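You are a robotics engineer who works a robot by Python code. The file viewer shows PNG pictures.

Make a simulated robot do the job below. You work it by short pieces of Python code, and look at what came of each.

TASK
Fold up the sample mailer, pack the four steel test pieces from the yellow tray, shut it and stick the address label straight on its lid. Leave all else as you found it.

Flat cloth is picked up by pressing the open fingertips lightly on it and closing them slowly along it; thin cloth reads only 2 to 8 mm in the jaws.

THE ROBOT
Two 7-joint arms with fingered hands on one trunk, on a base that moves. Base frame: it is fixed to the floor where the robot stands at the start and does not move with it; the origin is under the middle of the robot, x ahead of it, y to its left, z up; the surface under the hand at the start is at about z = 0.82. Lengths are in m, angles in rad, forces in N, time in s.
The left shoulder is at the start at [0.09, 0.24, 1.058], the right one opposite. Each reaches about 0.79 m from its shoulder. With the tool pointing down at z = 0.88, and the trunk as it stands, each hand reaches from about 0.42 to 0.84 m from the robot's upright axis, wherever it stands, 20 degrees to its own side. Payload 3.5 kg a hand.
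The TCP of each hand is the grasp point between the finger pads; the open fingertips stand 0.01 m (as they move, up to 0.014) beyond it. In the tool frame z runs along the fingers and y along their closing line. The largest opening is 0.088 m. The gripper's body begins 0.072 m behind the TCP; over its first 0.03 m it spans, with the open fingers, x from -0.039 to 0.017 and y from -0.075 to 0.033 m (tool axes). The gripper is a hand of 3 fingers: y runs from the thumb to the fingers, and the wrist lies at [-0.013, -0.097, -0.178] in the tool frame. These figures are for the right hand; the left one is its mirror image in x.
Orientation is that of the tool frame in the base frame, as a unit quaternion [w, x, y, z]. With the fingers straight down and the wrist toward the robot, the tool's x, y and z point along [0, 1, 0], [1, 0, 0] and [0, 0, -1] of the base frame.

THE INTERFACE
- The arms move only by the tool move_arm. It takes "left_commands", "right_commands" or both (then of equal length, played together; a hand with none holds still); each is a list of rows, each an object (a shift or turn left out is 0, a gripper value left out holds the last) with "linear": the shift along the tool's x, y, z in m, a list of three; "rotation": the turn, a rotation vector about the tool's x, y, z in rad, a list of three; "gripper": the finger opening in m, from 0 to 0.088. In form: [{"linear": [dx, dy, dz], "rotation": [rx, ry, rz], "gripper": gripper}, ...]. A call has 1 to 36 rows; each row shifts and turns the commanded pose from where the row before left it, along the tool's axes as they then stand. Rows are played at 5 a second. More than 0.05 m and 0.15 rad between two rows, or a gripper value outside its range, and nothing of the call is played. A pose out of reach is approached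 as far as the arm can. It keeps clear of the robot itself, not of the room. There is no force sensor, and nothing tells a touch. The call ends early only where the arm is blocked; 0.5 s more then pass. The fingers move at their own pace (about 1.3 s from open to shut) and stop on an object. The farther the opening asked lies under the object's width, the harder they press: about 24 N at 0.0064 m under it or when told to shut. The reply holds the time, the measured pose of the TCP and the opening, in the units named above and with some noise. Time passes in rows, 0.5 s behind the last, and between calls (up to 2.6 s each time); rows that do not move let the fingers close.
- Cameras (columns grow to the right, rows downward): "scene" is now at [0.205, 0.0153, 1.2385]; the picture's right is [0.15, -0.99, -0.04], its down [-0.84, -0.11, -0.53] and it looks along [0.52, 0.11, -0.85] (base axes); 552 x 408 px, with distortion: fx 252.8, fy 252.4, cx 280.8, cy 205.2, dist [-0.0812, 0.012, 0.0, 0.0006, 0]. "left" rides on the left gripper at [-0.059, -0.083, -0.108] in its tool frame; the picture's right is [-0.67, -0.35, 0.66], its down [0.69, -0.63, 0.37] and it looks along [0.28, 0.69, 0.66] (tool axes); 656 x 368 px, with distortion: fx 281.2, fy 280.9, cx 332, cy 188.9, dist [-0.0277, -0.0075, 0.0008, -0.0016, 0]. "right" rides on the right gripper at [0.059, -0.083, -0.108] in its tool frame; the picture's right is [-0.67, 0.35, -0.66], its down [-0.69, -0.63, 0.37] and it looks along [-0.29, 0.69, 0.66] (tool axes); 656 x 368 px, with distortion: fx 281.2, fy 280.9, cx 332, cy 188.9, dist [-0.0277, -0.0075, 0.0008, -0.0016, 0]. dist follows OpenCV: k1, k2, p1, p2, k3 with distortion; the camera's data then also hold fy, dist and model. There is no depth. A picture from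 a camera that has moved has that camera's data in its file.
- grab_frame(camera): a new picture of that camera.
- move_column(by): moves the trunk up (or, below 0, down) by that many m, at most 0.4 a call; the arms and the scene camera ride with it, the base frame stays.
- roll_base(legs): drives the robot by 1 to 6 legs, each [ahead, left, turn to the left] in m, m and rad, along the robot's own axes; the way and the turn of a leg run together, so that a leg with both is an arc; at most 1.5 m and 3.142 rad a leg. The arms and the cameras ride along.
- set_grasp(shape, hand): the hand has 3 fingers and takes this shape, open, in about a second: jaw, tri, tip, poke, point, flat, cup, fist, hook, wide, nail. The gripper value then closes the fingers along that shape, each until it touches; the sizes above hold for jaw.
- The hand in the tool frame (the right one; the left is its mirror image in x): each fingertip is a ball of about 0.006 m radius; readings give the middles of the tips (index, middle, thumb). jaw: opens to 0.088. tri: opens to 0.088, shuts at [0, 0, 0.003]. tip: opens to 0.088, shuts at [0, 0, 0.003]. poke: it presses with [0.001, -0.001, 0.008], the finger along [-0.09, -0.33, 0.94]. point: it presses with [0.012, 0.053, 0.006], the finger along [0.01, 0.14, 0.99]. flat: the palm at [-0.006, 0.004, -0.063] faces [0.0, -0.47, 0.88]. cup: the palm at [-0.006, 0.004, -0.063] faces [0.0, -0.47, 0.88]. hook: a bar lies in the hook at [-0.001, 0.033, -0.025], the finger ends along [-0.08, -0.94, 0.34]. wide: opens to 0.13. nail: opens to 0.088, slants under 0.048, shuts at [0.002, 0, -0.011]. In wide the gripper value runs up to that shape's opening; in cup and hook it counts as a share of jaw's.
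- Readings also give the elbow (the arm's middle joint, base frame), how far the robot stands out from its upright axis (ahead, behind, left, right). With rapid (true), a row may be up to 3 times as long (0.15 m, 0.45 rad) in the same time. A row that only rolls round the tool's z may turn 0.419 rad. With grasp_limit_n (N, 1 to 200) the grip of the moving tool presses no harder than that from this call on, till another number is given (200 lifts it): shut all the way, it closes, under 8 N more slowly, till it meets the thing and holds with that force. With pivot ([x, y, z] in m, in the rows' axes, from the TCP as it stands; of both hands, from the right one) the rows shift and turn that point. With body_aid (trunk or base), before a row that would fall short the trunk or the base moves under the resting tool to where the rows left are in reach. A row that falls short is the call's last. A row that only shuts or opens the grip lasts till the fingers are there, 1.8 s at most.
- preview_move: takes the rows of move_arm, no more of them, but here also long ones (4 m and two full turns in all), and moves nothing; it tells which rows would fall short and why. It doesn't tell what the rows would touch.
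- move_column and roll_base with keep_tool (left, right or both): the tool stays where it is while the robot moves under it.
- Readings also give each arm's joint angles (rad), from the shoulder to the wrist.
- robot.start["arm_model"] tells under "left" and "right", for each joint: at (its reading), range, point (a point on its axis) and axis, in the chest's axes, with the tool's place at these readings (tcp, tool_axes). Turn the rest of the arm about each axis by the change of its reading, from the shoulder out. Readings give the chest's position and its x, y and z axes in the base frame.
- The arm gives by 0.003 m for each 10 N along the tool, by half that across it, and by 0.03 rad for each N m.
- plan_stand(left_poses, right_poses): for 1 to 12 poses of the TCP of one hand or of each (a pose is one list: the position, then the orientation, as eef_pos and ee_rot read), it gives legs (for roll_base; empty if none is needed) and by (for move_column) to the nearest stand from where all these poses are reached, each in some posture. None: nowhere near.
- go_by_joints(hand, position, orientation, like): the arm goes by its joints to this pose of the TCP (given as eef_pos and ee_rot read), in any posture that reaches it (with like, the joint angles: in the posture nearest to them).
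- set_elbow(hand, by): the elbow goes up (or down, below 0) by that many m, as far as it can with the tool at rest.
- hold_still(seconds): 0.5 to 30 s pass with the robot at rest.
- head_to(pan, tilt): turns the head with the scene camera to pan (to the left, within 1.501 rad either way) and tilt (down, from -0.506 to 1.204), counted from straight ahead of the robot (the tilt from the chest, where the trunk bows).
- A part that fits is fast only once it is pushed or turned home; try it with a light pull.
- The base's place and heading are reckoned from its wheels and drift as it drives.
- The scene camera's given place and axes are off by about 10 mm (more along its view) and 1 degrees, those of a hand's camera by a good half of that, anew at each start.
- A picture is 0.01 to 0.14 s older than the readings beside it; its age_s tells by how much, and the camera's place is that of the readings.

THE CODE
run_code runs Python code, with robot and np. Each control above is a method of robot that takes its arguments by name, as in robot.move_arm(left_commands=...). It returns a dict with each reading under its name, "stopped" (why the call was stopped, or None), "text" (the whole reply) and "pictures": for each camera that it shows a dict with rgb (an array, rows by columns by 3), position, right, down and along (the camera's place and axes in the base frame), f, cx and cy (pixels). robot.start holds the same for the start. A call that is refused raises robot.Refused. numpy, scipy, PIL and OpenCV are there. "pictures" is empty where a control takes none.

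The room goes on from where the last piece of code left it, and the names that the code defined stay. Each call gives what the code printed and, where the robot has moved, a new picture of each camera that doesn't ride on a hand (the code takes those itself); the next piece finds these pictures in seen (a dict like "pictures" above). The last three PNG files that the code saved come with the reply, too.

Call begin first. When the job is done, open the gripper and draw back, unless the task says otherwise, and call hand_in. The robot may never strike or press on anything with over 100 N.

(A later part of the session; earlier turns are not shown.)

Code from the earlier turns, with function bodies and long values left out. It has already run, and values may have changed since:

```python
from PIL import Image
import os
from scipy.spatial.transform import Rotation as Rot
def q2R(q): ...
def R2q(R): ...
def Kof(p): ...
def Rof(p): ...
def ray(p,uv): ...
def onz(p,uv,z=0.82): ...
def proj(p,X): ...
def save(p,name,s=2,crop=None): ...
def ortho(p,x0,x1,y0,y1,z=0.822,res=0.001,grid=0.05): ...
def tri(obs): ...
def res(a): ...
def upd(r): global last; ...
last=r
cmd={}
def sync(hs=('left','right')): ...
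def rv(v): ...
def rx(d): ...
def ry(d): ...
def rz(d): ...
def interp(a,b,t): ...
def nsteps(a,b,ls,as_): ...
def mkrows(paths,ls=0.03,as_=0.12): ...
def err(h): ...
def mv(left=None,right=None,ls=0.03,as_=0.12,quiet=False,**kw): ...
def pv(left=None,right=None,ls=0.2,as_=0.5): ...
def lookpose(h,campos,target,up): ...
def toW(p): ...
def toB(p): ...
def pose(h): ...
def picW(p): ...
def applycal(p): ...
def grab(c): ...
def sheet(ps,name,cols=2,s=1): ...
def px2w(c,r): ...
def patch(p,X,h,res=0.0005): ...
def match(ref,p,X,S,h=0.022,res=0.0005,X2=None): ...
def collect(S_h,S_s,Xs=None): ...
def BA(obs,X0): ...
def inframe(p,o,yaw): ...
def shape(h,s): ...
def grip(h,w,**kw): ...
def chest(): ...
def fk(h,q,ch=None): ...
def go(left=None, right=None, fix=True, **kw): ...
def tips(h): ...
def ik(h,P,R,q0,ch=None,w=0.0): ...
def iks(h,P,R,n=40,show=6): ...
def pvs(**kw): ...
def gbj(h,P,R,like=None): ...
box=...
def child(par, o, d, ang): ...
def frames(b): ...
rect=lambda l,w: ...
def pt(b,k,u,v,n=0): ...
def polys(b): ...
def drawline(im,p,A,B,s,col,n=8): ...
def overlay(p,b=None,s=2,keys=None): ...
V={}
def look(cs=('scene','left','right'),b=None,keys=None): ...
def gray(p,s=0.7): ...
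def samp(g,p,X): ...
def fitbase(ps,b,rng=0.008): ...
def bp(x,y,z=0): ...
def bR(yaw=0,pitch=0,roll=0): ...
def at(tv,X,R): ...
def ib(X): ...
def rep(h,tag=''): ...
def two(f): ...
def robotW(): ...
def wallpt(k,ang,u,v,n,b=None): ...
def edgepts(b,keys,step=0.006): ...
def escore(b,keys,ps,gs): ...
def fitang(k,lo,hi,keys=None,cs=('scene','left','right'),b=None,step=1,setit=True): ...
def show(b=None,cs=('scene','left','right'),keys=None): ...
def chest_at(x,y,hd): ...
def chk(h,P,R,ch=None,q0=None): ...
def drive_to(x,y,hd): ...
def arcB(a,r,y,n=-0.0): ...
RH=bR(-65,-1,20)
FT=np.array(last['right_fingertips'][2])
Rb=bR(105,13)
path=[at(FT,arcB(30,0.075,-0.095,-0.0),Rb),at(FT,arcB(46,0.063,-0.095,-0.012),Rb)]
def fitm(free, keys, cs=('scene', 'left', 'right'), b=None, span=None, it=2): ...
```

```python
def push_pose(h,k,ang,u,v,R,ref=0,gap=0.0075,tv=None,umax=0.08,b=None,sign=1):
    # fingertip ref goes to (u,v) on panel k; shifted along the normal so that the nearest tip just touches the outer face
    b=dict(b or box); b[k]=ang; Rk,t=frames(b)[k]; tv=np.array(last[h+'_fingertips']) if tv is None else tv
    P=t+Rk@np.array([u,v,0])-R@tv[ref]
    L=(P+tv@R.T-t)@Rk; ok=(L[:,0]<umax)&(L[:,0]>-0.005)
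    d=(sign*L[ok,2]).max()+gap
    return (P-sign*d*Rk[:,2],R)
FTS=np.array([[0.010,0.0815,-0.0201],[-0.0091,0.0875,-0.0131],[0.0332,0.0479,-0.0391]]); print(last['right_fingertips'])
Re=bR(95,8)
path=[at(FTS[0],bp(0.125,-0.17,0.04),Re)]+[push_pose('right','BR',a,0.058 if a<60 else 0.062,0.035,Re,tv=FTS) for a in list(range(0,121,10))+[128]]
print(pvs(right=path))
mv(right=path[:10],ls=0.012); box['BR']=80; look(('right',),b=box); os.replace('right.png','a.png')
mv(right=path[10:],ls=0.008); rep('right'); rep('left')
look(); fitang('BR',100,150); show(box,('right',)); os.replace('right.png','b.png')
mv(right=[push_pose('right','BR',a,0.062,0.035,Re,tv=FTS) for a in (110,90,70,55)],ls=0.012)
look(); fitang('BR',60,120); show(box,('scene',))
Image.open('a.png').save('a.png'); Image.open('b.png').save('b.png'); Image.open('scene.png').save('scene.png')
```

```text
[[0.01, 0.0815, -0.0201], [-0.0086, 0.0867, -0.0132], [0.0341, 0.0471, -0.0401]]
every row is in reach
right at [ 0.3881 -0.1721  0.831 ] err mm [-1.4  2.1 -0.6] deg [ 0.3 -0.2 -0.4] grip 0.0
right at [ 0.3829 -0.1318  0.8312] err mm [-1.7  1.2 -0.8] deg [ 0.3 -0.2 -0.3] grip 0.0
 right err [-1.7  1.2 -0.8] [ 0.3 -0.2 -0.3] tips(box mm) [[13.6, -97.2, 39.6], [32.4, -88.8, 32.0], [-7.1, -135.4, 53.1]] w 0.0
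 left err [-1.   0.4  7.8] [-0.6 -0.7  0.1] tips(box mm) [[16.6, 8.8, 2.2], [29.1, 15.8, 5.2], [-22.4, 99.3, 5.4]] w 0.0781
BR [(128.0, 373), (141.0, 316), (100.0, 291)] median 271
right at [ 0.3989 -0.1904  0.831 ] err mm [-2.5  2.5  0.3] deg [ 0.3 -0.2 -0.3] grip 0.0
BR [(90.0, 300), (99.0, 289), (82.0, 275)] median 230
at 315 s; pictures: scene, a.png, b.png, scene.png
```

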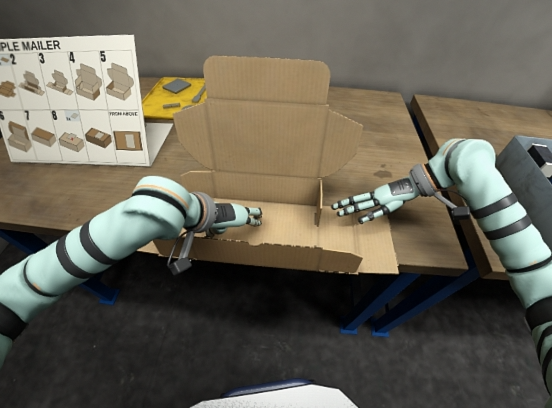

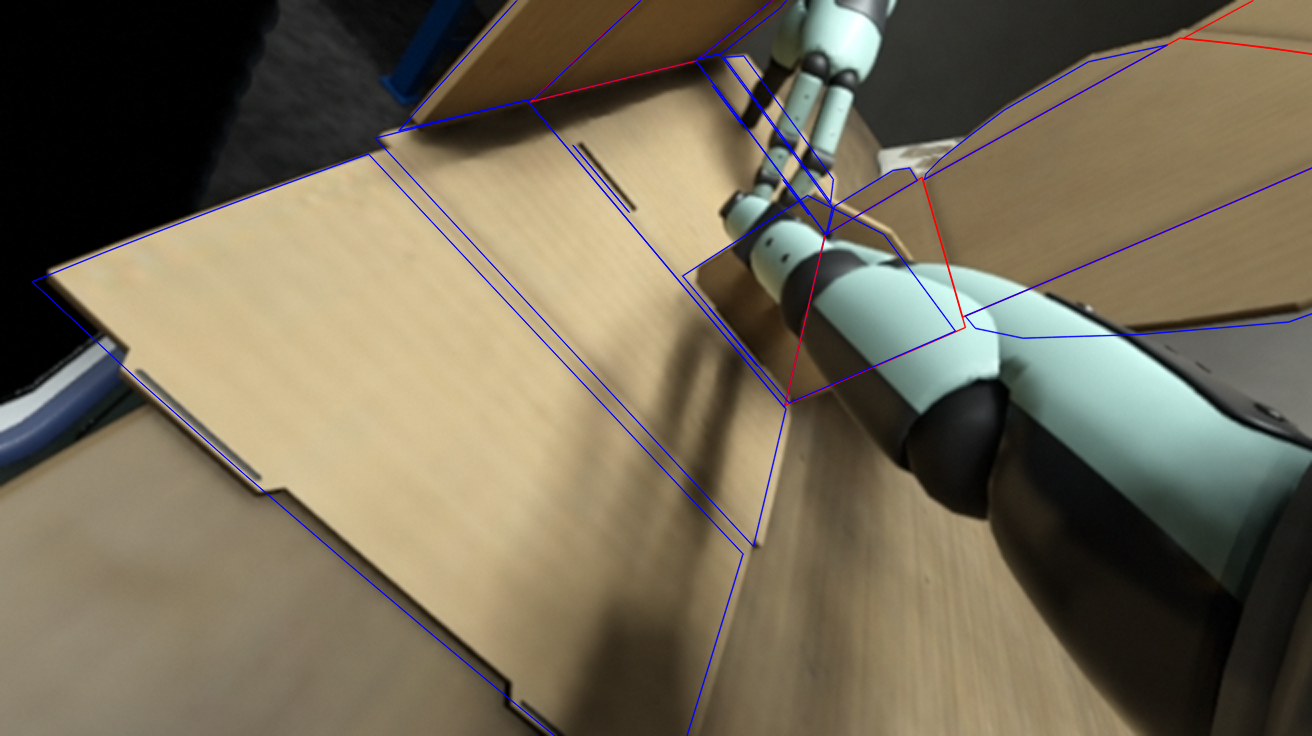

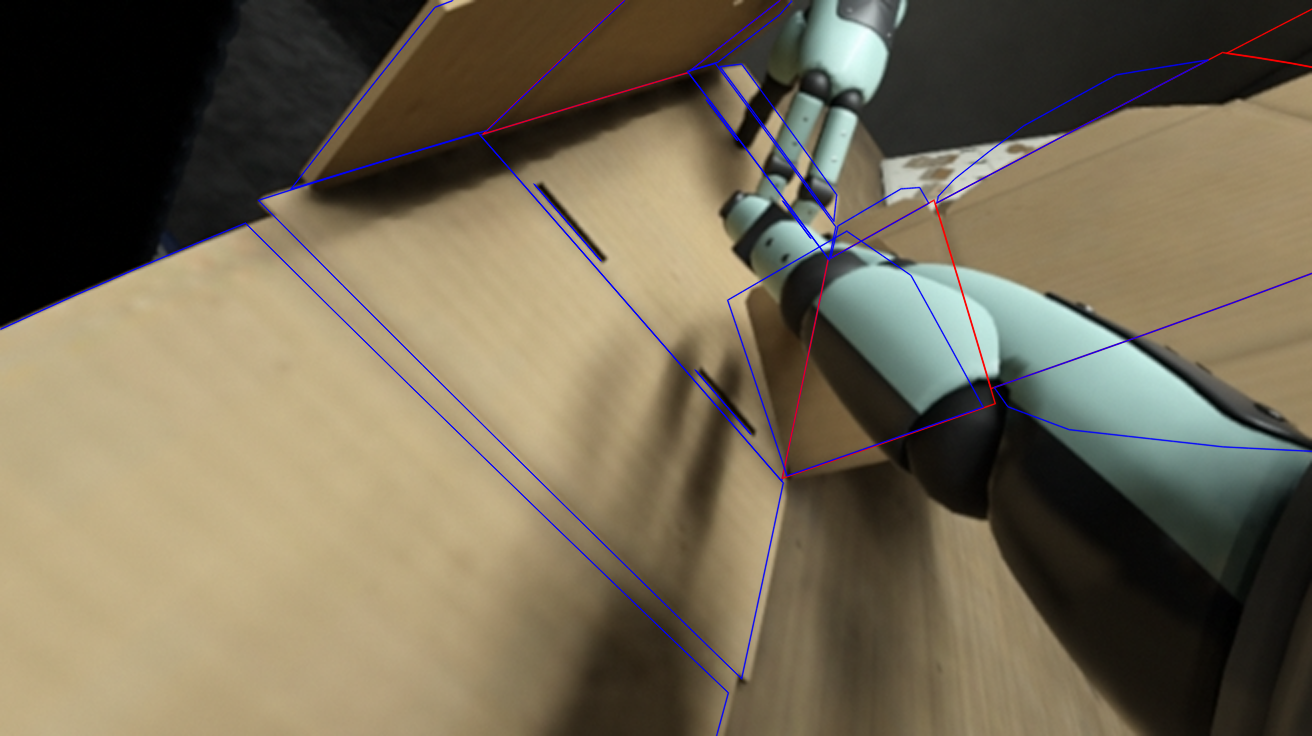

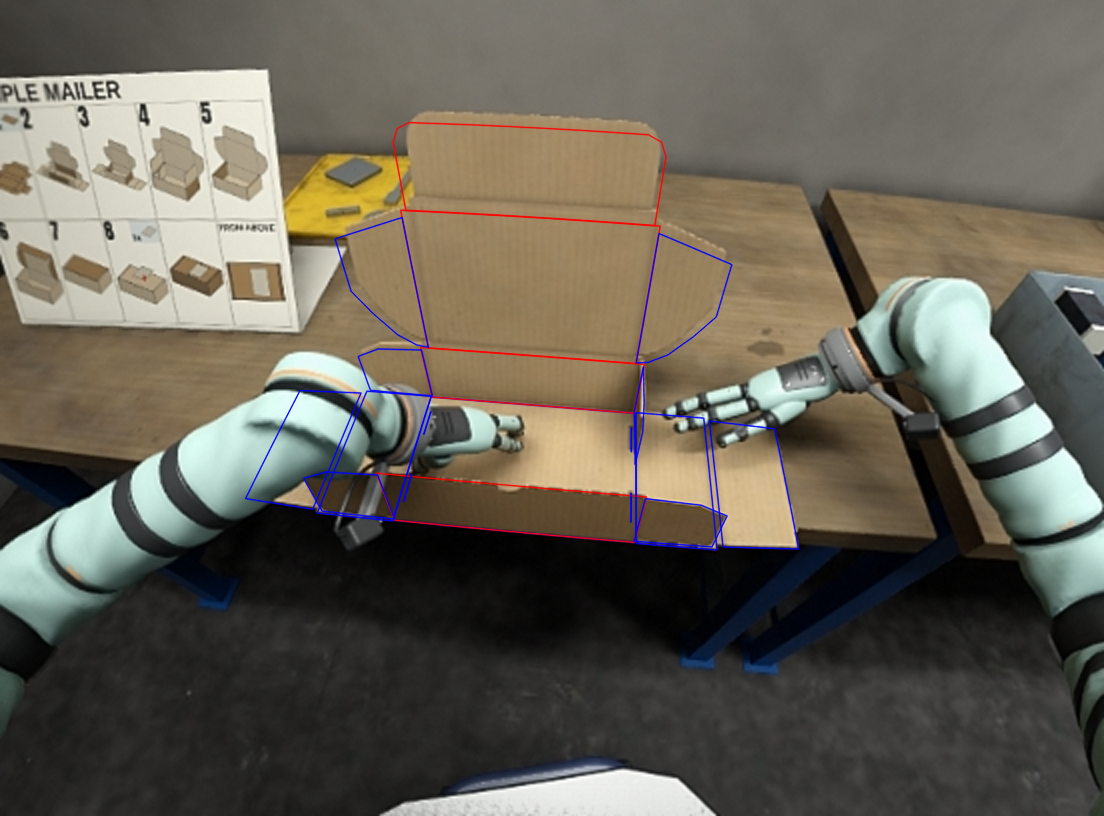

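```python
KB=['B','BL','L','T','DL','DR']
fitang('B',70,95,KB,step=0.5)
path=[at(FTS[0],bp(0.06,-0.17,0.04),Re),at(FTS[0],bp(0.14,-0.17,0.04),Rb),at(FT,arcB(65,0.063,-0.095,-0.012),Rb)]
mv(right=path,ls=0.02)
mv(right=[at(FT,arcB(a,0.063,-0.095,-0.009),Rb) for a in (75,80,85,90,94)],ls=0.005); rep('right')
look(); fitang('B',80,100,KB,step=0.5); show(box,('right',)); os.replace('right.png','a.png')
mv(right=[at(FT,arcB(a,0.063,-0.095,-0.009),Rb) for a in (88,82,76,70)],ls=0.005)
look(); fitang('B',70,95,KB,step=0.5); show(box,('scene','right'))
```

```text
B [(80.0, 1935), (75.5, 1368), (91.0, 991)] median 1238
right at [ 0.5112 -0.0802  0.8261] err mm [-0.3  2.1  0.1] deg [ 0.1  0.2 -0.3] grip 0.0
right at [ 0.4779 -0.0811  0.837 ] err mm [-0.6  0.5 -0.4] deg [ 0.2  0.5 -0.5] grip 0.0
 right err [-0.6  0.5 -0.4] [ 0.2  0.5 -0.5] tips(box mm) [[95.5, -51.5, 52.1], [111.5, -37.8, 49.2], [85.1, -91.2, 61.9]] w 0.0
B [(93.0, 1619), (85.5, 1056)] median 1053
right at [ 0.504  -0.0804  0.8301] err mm [0.1 1.7 0. ] deg [ 0.2  0.1 -0.4] grip 0.0
B [(87.0, 1420), (71.5, 915), (95.0, 853)] median 942
at 329 s; pictures: scene, left.png, scene.png, right.png
```

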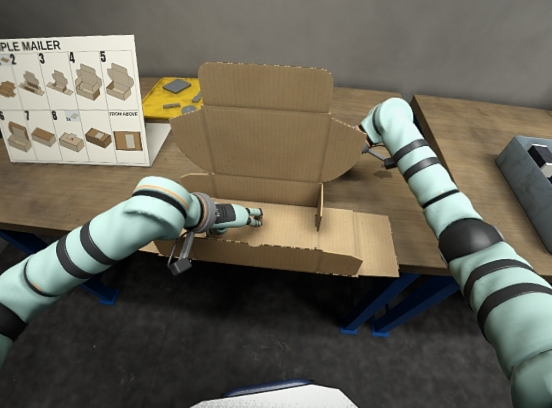

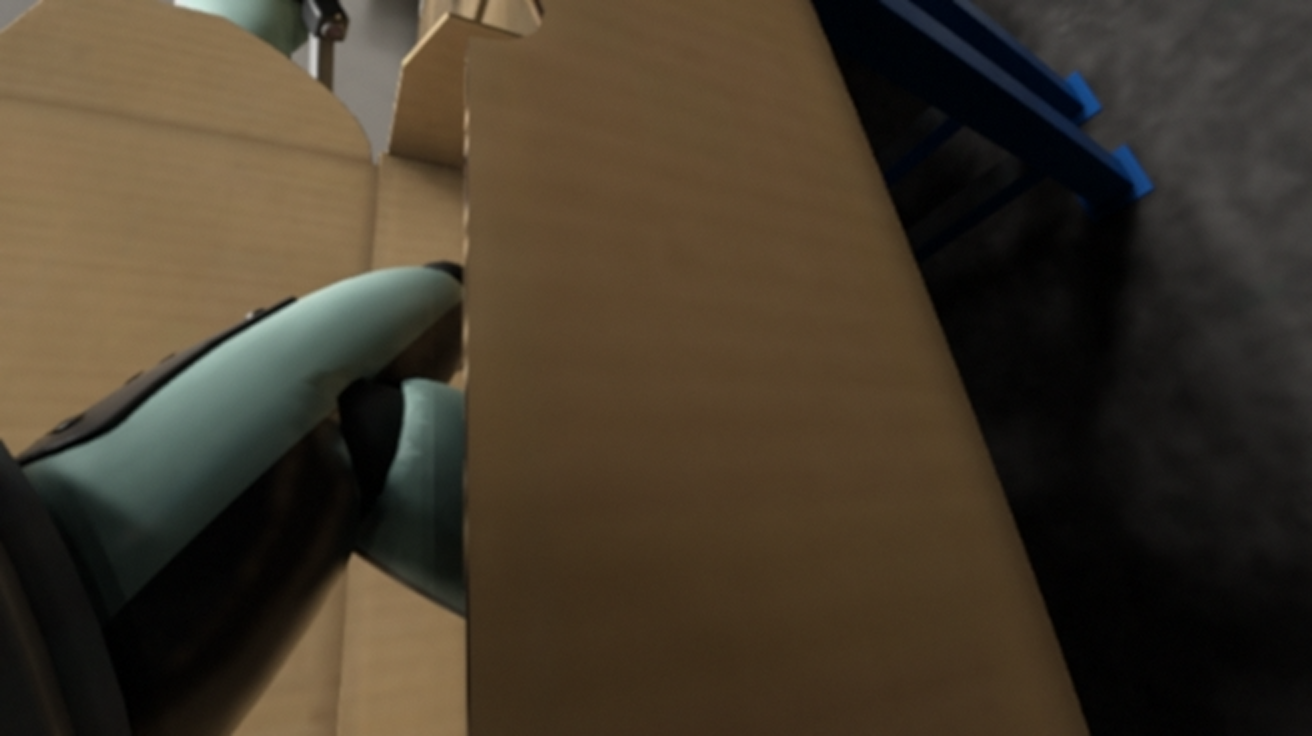

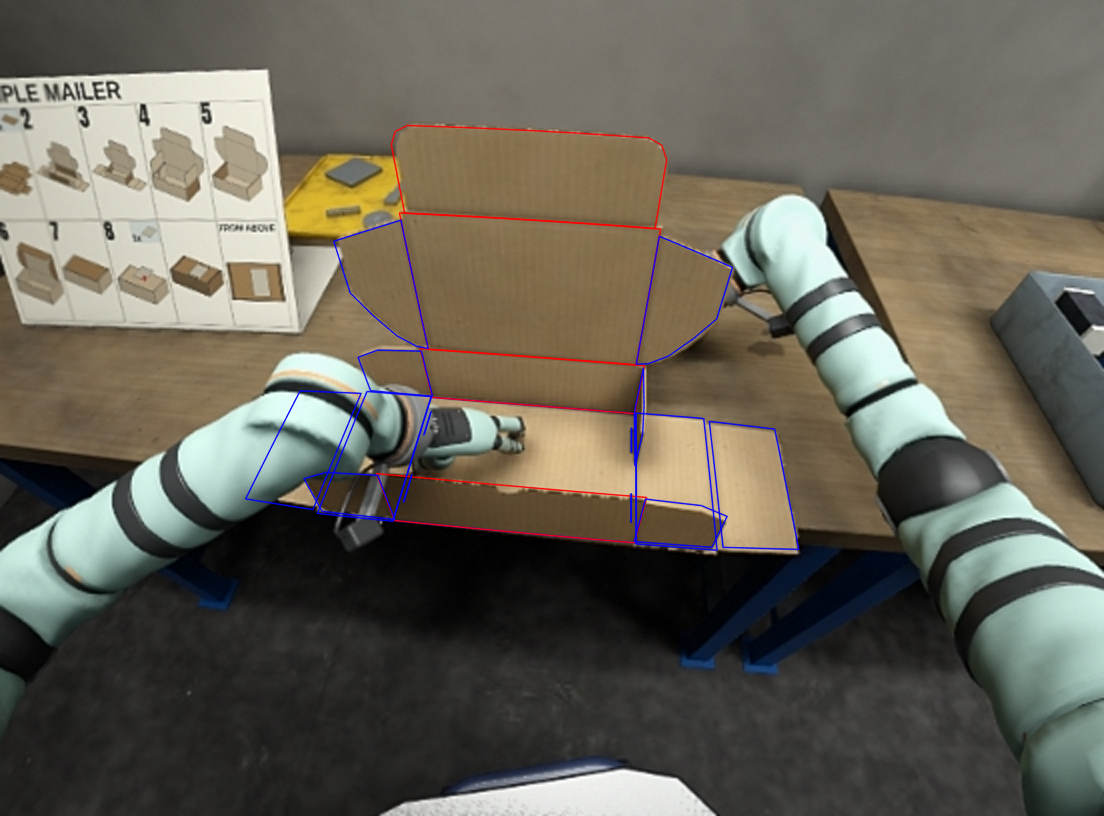

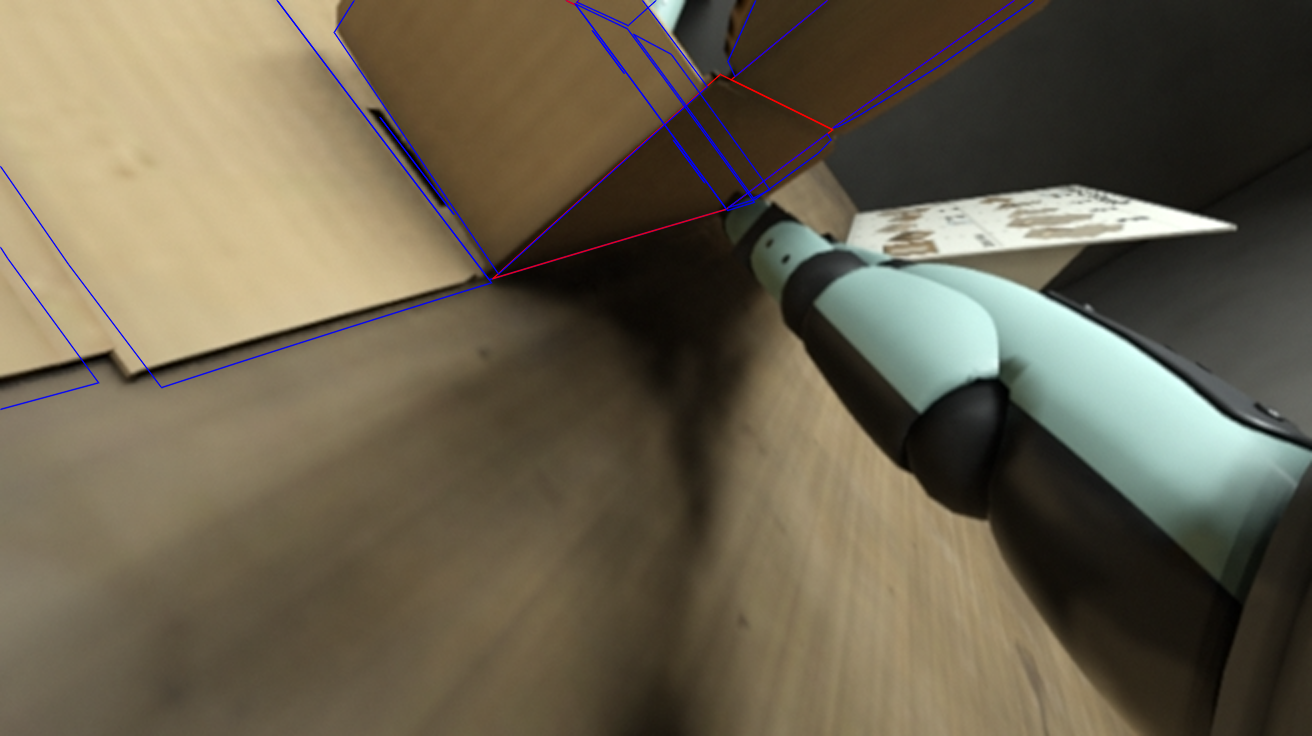

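```python
mv(right=[at(FTS[0],bp(0.13,-0.2,0.05),Re),at(FTS[0],bp(0.0,-0.2,0.11),bR(85,8))],ls=0.025,quiet=True)
mv(left=(bp(-0.003,0.055,0.025),None),ls=0.006,quiet=True)
go(left=(bp(0.012,0.04,0.02),bR(-90,-2)))
mv(left=(bp(0.012,0.04,-0.001),None),ls=0.005); rep('left')
look(); fitbase([V['left'],V['scene'],V['right']],box,0.004); fitm(['x','y','yaw','F','B','BR'],['F','FR','FL','SR','IR','B','BR','L','T','DL','DR'],span={'F':10}); show(box)
```

```text
left at [0.3698 0.082  0.8451] err mm [0.5 0.1 0.6] deg [-0.   0.2  0.1] grip 0.0872
left at [0.3695 0.083  0.8319] err mm [0.2 1.1 8.4] deg [-1.5 -0.3  0.2] grip 0.0856
 left err [0.2 1.1 8.4] [-1.5 -0.3  0.2] tips(box mm) [[7.6, -6.8, 3.9], [22.2, -9.0, 6.0], [11.8, 92.2, 6.8]] w 0.0856
base [ 0.3571  0.0409 -2.1608] score 1847
{'x': 0.3564, 'y': 0.043, 'yaw': -2.1608, 'F': 94.9, 'B': 87.0, 'BR': 92.8} 5132
at 339 s; pictures: scene, scene.png, left.png, right.png
```

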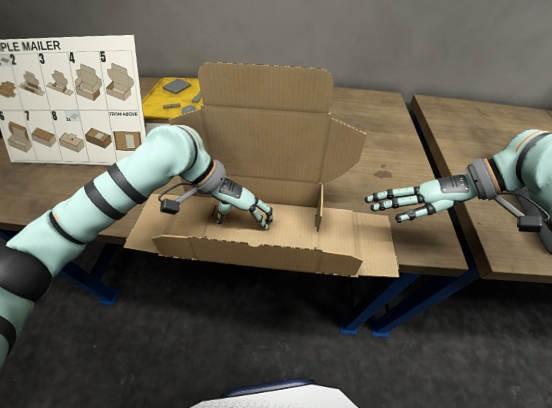

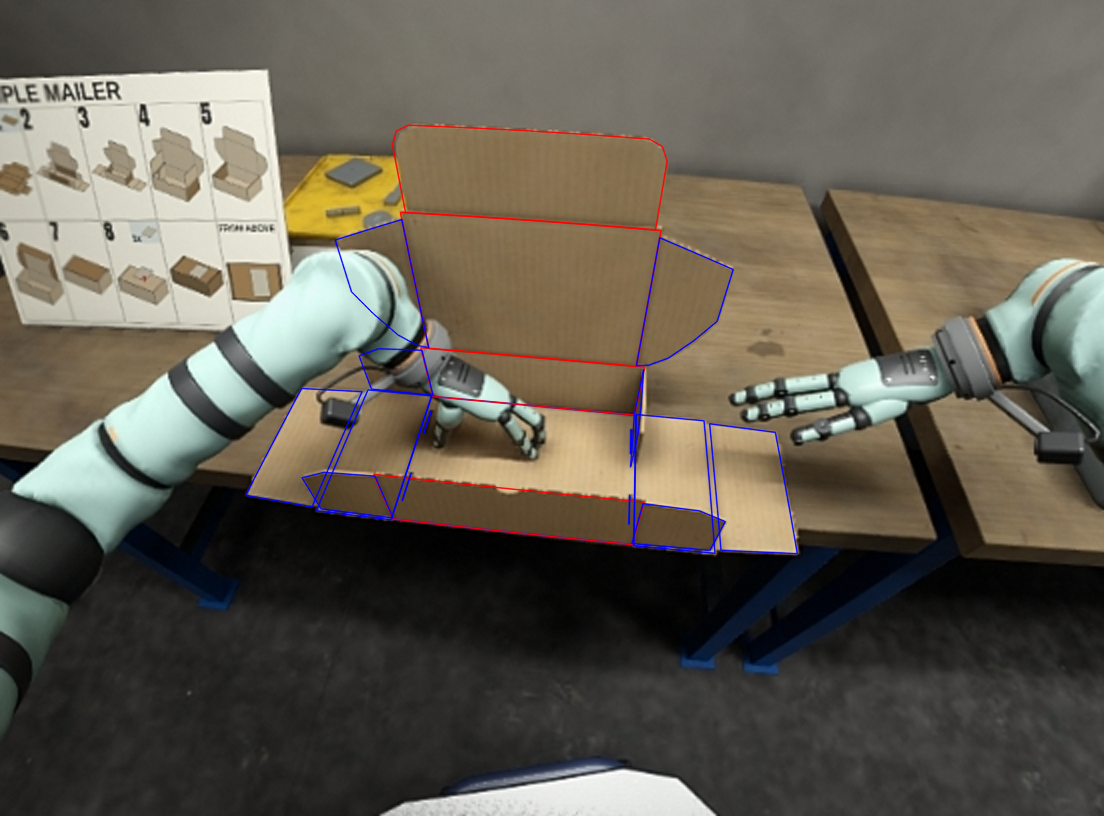

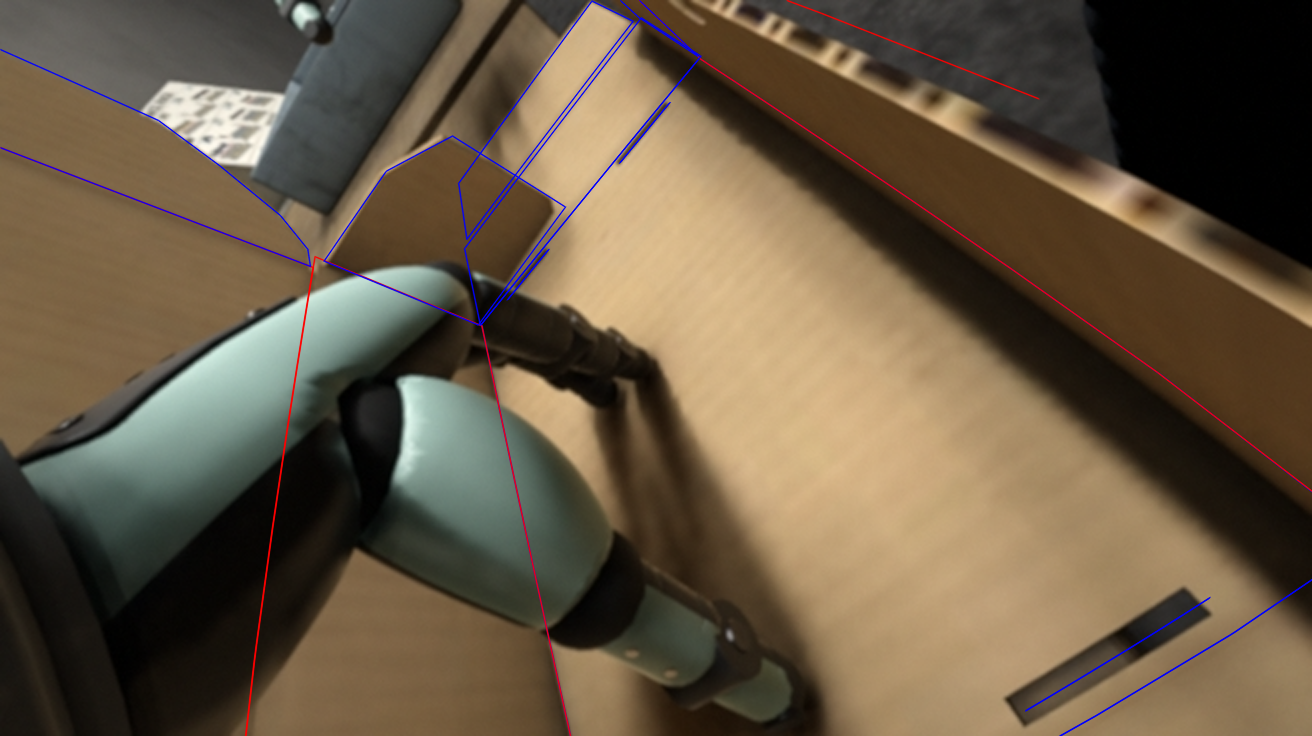

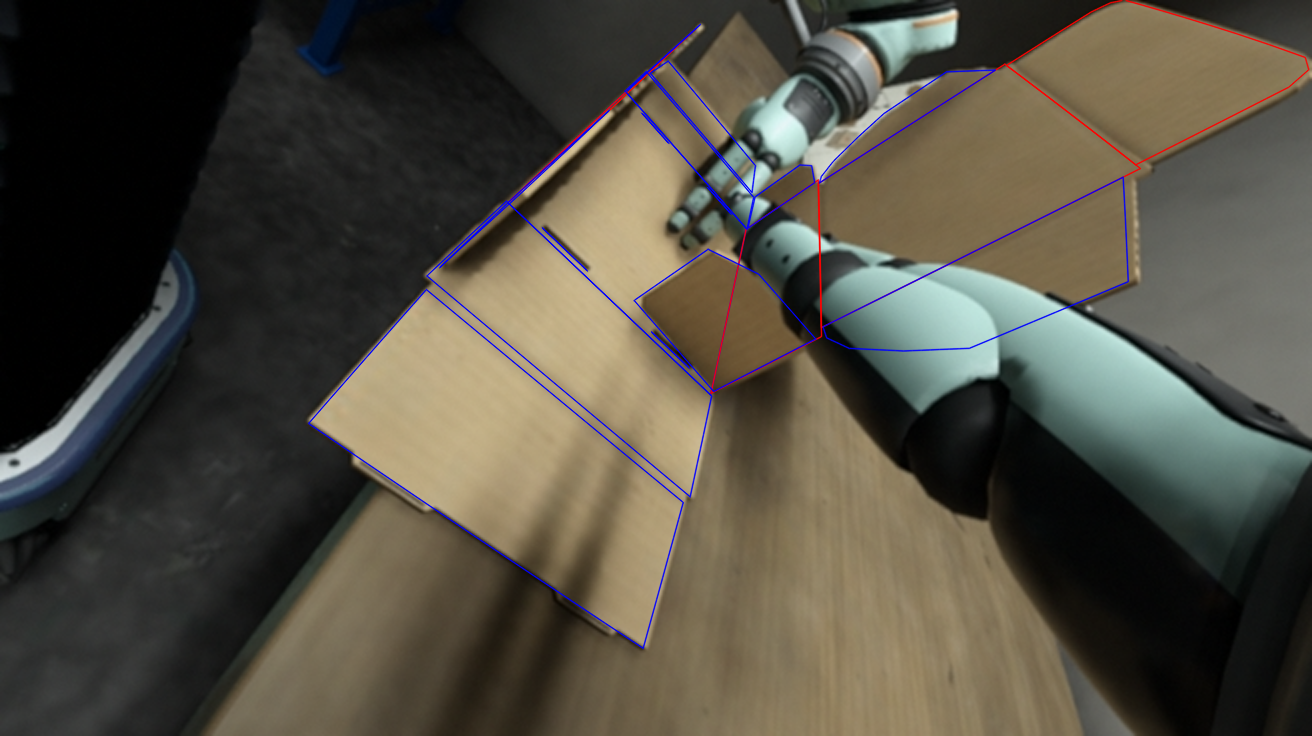

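```python
box['F']=97; Rf=bR(92,8); KF=['F','FL','FR']
pf=lambda a,r=0.063:at(FT,wallpt('F',a,r,0.098,0.009),Rf)
path=[at(FT,bp(-0.055,-0.22,0.10),Rf),at(FT,bp(-0.052,-0.098,0.10),Rf),at(FT,bp(-0.052,-0.098,0.066),Rf)]
print(pvs(right=path+[pf(58)])); mv(right=path,ls=0.02)
mv(right=[pf(a) for a in (95,88,80,72,65,60)],ls=0.006); rep('right'); rep('left')
look(); fitang('F',45,80,KF,step=0.5); show(box,('scene',)); os.replace('scene.png','a.png')
mv(right=[pf(a) for a in (70,80,90,100,106)]+[at(FT,bp(-0.052,-0.098,0.11),Rf),at(FT,bp(-0.055,-0.22,0.11),Rf)],ls=0.012)
look(); fitang('F',70,100,KF,step=0.5); show(box,('left','right')); Image.open('a.png').save('a.png')
```

```text
every row is in reach
right at [ 0.332 -0.091  0.845] err mm [-3.1  2.6  1. ] deg [ 0.1 -0.  -0.5] grip 0.0
right at [ 0.2836 -0.0892  0.8358] err mm [-2.3  2.6 -0.6] deg [ 0.1  0.  -0.7] grip 0.0
 right err [-2.3  2.6 -0.6] [ 0.1  0.  -0.7] tips(box mm) [[-80.0, -57.8, 43.9], [-61.2, -48.5, 40.3], [-103.0, -94.7, 58.3]] w 0.0
 left err [0.5 1.5 8.7] [-2.1 -0.4  0.2] tips(box mm) [[8.0, -7.3, 4.7], [21.8, -9.3, 3.9], [10.7, 91.8, 6.6]] w 0.0868
F [(57.5, 1323), (71.0, 912), (67.0, 904)] median 798
right at [ 0.3245 -0.2141  0.8872] err mm [-2.9  1.3 -0.8] deg [ 0.2 -0.3 -0.4] grip 0.0
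F [(75.0, 1333), (88.5, 801), (100.0, 784)] median 721
at 350 s; pictures: scene, left.png, right.png, a.png
```

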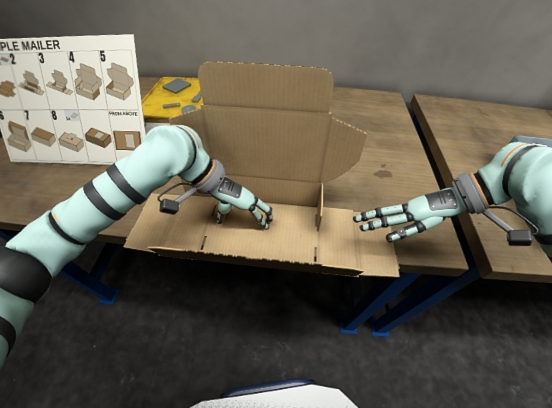

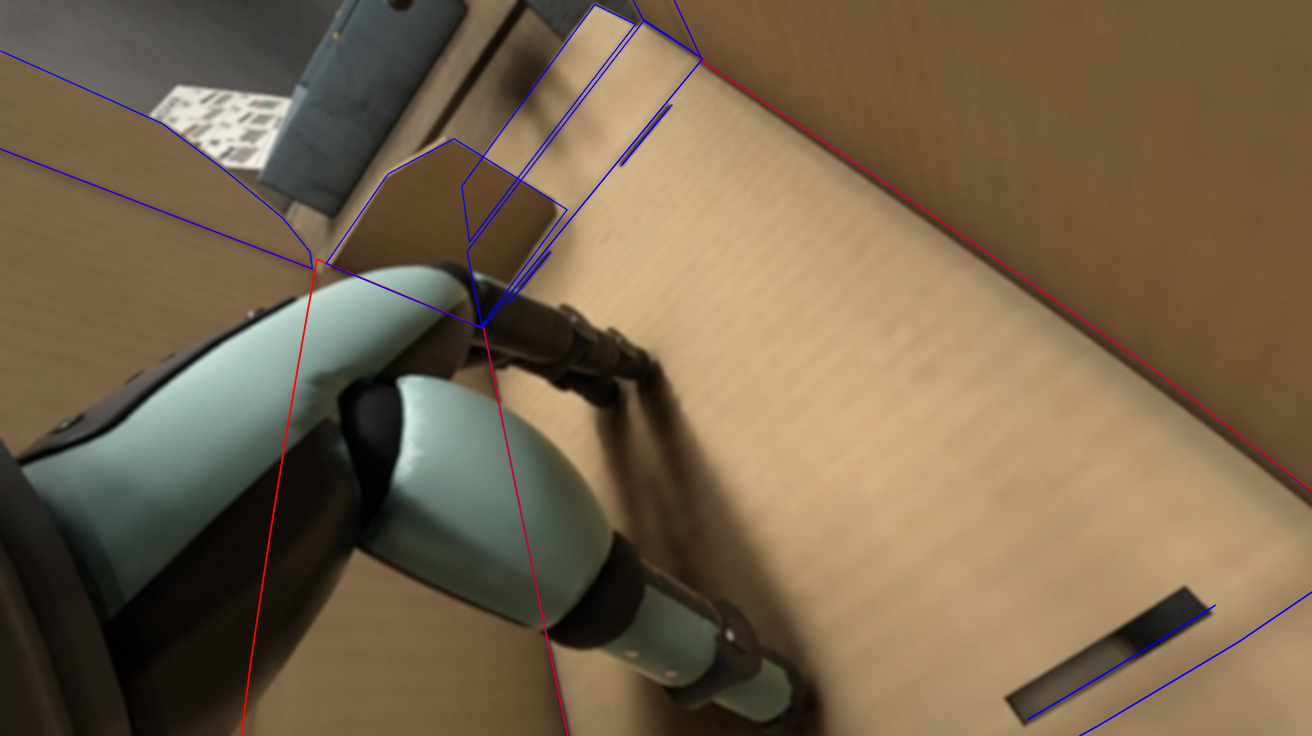

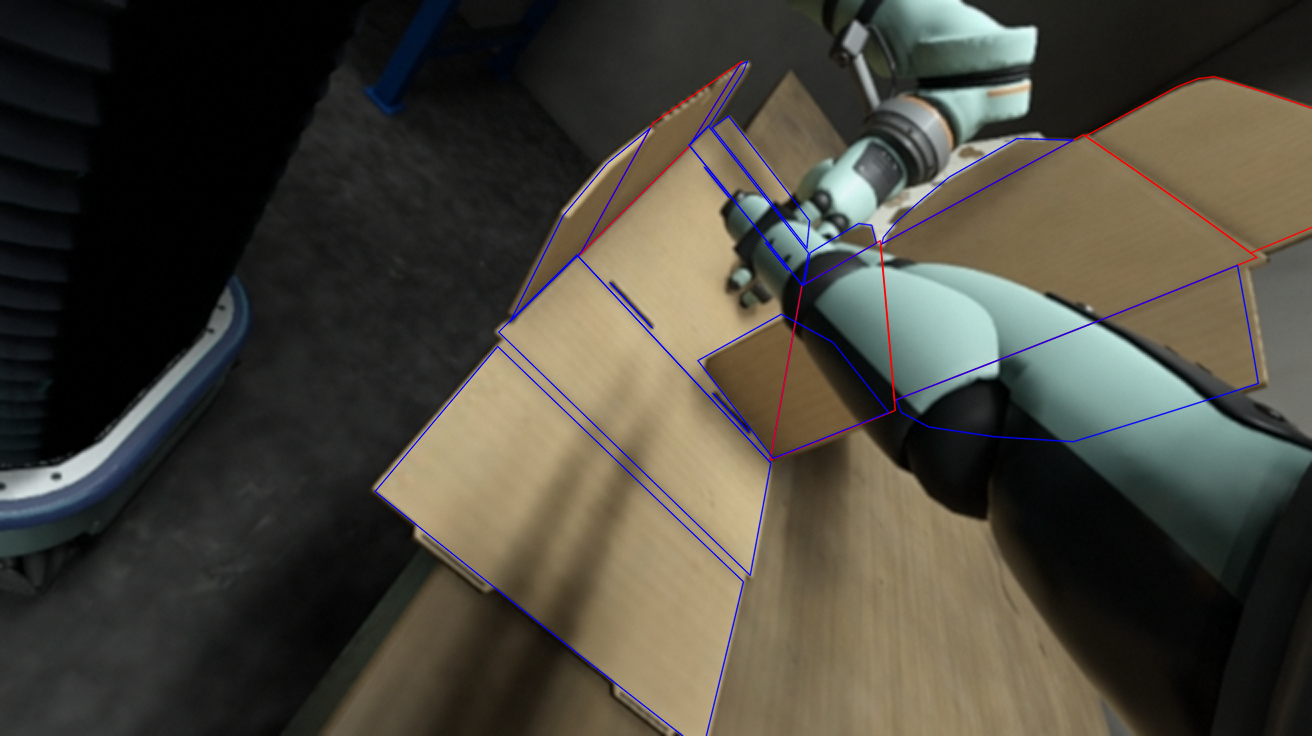

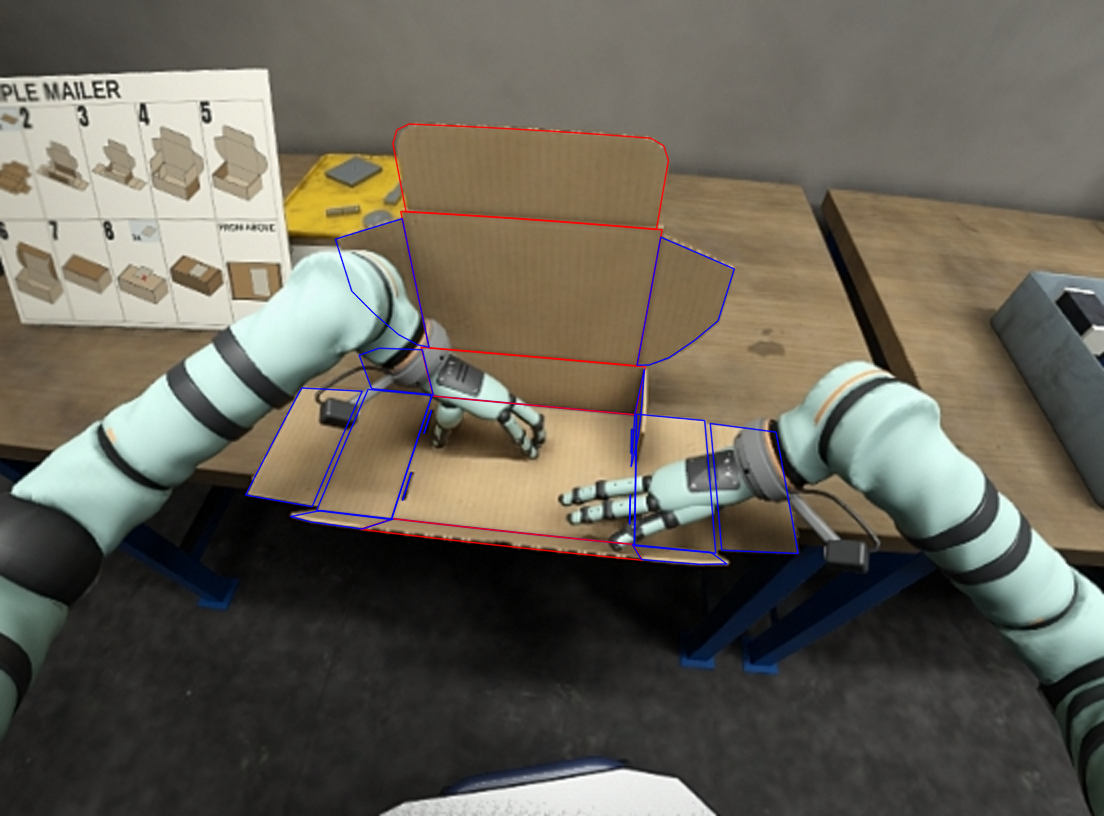

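```python
Rg=bR(65,8)
pg=lambda a,r=0.062:at(FTS[1],wallpt('F',a,r,0.085,-0.008),Rg)
path=[at(FTS[1],bp(-0.11,-0.14,0.11),Rg),at(FTS[1],bp(-0.125,-0.085,0.10),Rg),at(FTS[1],bp(-0.125,-0.085,0.05),Rg)]
print(pvs(right=path+[pg(70),pg(125)])); mv(right=path,ls=0.02)
def refold(amax):
    mv(right=[pg(a) for a in list(np.arange(72,amax,8))+[amax]],ls=0.007,quiet=True)
    look(); fitang('F',amax-10,amax+10,KF,step=0.5)
    mv(right=[pg(a) for a in list(np.arange(amax-10,66,-10))+[64]],ls=0.008,quiet=True)
    look(); fitang('F',72,100,KF,step=0.5); show(box)
refold(112)
```

```text
right hand would fall short: row 1, 2, 3, 4, 5 (row 1: joint 4 at its end (1 is at the shoulder); short by 0.065 m and 0.209 rad; another posture of the arm reaches the last pose; with body_aid the robot looks for a place from which the rows are in reach)
right at [ 0.247  -0.1829  0.8991] err mm [ 65.5 -74.3  49.8] deg [ 0.1  0.1 11.2] grip 0.0
F [(122.0, 889), (105.0, 710), (110.5, 673)] median 665
F [(74.5, 1220), (96.5, 535), (92.5, 526)] median 527
at 357 s; pictures: scene, scene.png, left.png, right.png
```

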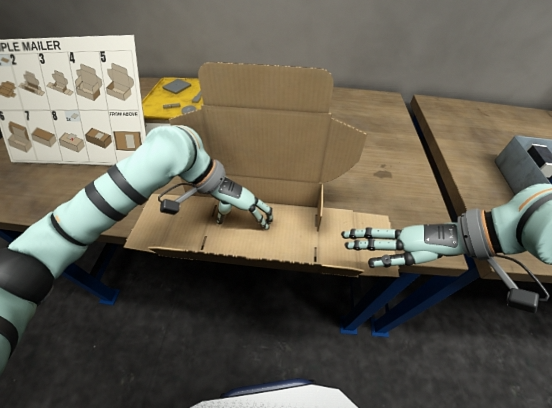

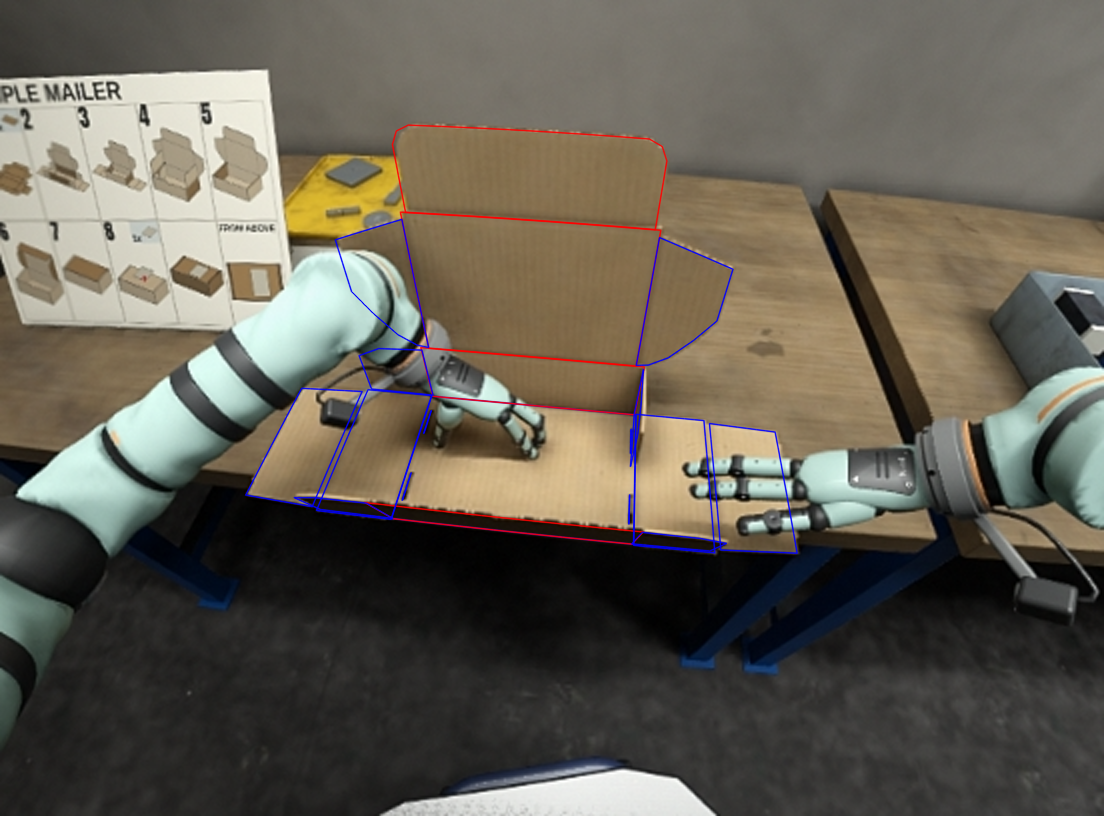

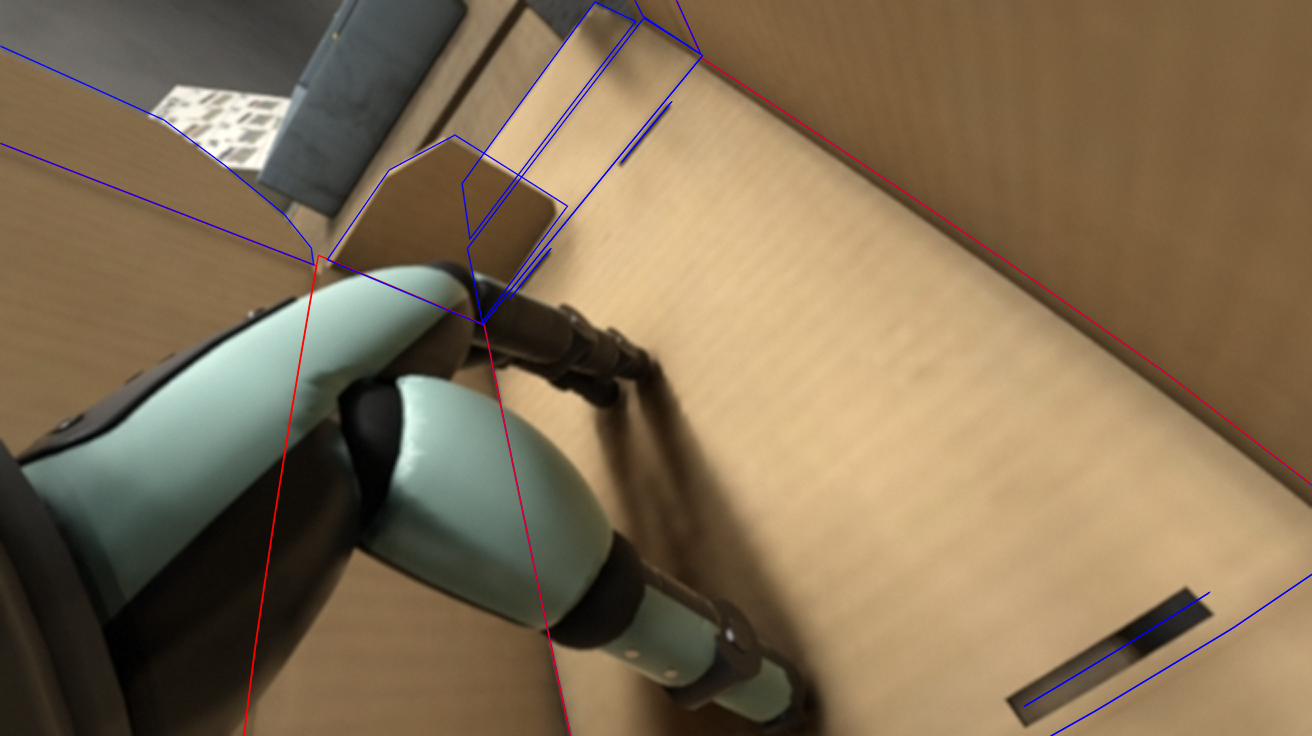

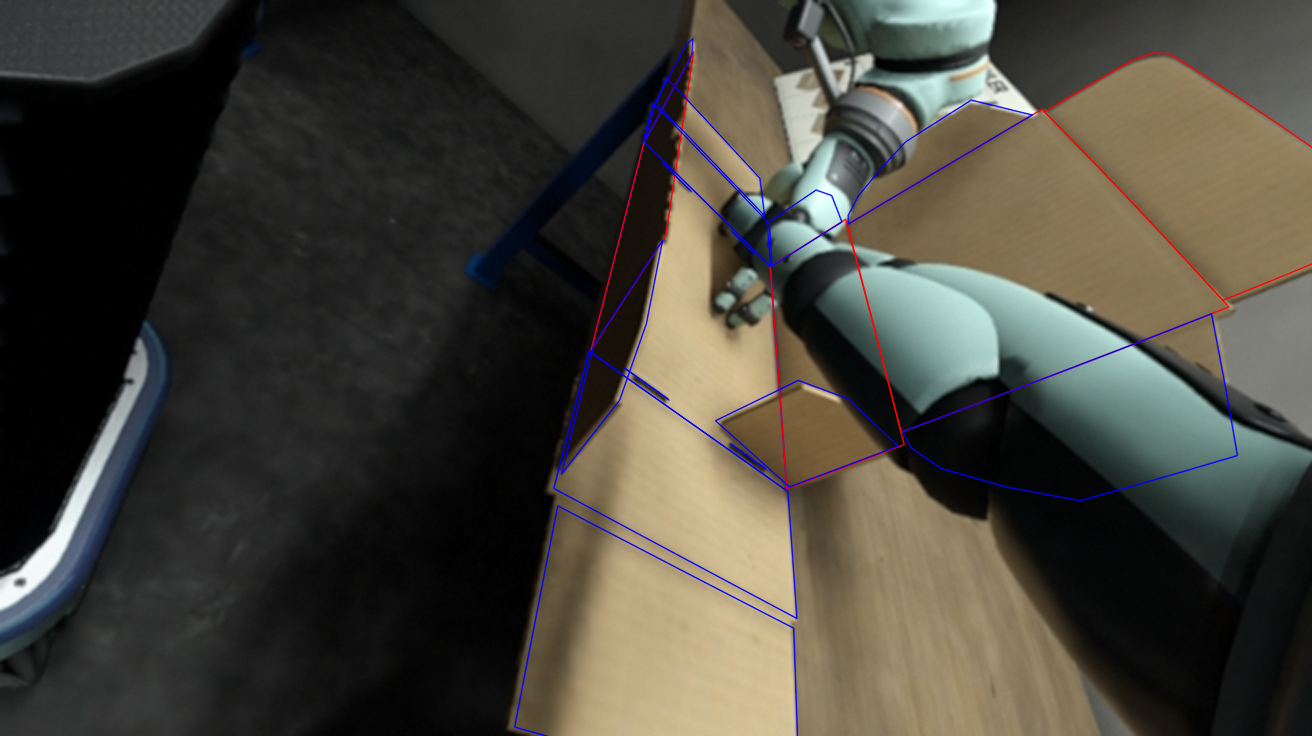

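```python
class Short(Exception): pass
def mv(left=None,right=None,ls=0.03,as_=0.12,quiet=False,check=True,tol=0.018,**kw):
    paths={h:(w if isinstance(w,list) else [w]) for h,w in (('left',left),('right',right)) if w is not None}
    rows,ps=mkrows(paths,ls,as_); hs=list(paths); N=len(rows[hs[0]])
    if check:
        idx=sorted(set(np.linspace(0,N-1,min(N,36)).round().astype(int))); pr={}
        for h in hs:
            prev=cmd[h]; pr[h+'_commands']=[]
            for i in idx:
                q=ps[h][i]; pr[h+'_commands'].append({'linear':(prev[1].T@(q[0]-prev[0])).tolist(),'rotation':Rot.from_matrix(prev[1].T@q[1]).as_rotvec().tolist()}); prev=q
        t=robot.preview_move(**pr)['text']
        if 'fall short' in t: raise Short('PREVIEW (%d rows): '%len(idx)+'\n'.join(l for l in t.split('\n') if 'fingertips at the last' not in l)[:500])
    for s in range(0,N,36):
        r=upd(robot.move_arm(**{h+'_commands':rows[h][s:s+36] for h in hs},**kw))
        for h in hs: cmd[h]=ps[h][min(s+36,N)-1]
        extra=[l for l in r['text'].split('\n') if l.split(':')[0] not in KEYS]
        if extra: print('NOTE',extra)
        if r['stopped'] or any(np.linalg.norm(err(h)[0])>tol for h in hs):
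            msg=' '.join('%s err %s %s'%(h,*err(h)) for h in hs); sync(hs); raise Short('MOVE: '+msg)
    if not quiet:
        for h in hs:
            e=err(h); print(h,'at',pose(h)[0],'err mm',np.round(e[0]*1000,1),'deg',np.round(e[1],1),'grip',last[h+'_gripper_width'])
    return True
print(last['text'])
KEYS=set(robot.start.keys())
sync(['right'])
mv(right=(pose('right')[0]+[0.04,-0.02,0.05],None))
mv(left=(bp(0.012,0.04,0.13),None))
drive_to(-0.225,0.043,0)
upd(robot.head_to(pan=0,tilt=0.62))
go(left=(bp(-0.06,0.13,0.15),bR(-50)),right=(bp(-0.07,-0.2,0.11),bR(70,8)))
look(); fitbase([V['left'],V['scene'],V['right']],box,0.012); fitm(['x','y','yaw','F','B','BR'],['F','FR','FL','SR','IR','SL','IL','B','BR','BL','L','T','DL','DR']); show(box)
```

```text
t: 357.0
left_eef_pos: [0.337, -0.2244, 0.8309]
left_ee_rot: [-0.001, 0.994, 0.111, 0.004]
left_gripper_width: 0.0867
left_shape: jaw
left_fingertips: [[-0.0048, 0.048, 0.003], [0.0091, 0.0496, 0.0034], [-0.0003, -0.051, 0.0011]]
left_joint angles: [1.201, 0.559, -0.796, 1.532, 2.005, -1.602, -0.314]
left_elbow: [0.0751, -0.0016, 0.9569]
right_eef_pos: [0.2934, -0.5064, 0.9001]
right_ee_rot: [0.002, 0.017, 0.997, 0.073]
right_gripper_width: 0.0
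right_shape: flat
right_fingertips: [[0.0104, 0.0811, -0.0214], [-0.0086, 0.0893, -0.0166], [0.0342, 0.0474, -0.0406]]
right_joint angles: [-0.272, 1.618, 0.389, 2.471, 2.023, -0.815, -0.168]
right_elbow: [0.1949, -0.8931, 1.0987]
right joints allow a turn about the tool's z of: [0.175, -3.491]
trunk travel left (down, up): [-0.165, 0.289]
robot x, y, heading: [-0.1117, -0.4414, 0.449]
stands out: [0.586, 0.255, 0.391, 0.61]
chest position: [-0.0798, -0.4253, 1.0838]
chest axes: [[0.8798, 0.4217, -0.2194], [-0.4322, 0.9018, 0.0001], [0.1979, 0.0947, 0.9756]]
head pan, tilt: [-0.15, 0.7]
NOTE ["right joints allow a turn about the tool's z of: [0.524, -0.349]"]
right at [ 0.3002 -0.2012  0.95  ] err mm [-0.3  1.1 -0.1] deg [0.  0.1 0. ] grip 0.0
NOTE ["left joints allow a turn about the tool's z of: [0.698, -2.967]"]
left at [0.3711 0.0839 0.9566] err mm [1.2 1.4 2.1] deg [0.1 0.1 0.2] grip 0.0868
(array([-0.2276,  0.0421,  0.    ]), np.float64(0.0))
NOTE ["left joints allow a turn about the tool's z of: [1.222, -2.443]", "right joints allow a turn about the tool's z of: [0.524, -0.175]"]
NOTE ["left joints allow a turn about the tool's z of: [1.222, -2.443]", "right joints allow a turn about the tool's z of: [0.524, -0.175]"]
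left at [0.3013 0.1755 0.9745] err mm [-0.   0.3  0. ] deg [-0.1  0.1  0.2] grip 0.0868
right at [ 0.2787 -0.1521  0.9346] err mm [-0.3  2.1  0.1] deg [-0.1 -0.1  0. ] grip 0.0
base [ 0.3546  0.0433 -2.165 ] score 3738
{'x': 0.3553, 'y': 0.044, 'yaw': -2.165, 'F': 75.2, 'B': 87.0, 'BR': 91.4} 6572
at 367 s; pictures: scene, scene.png, left.png, right.png
```

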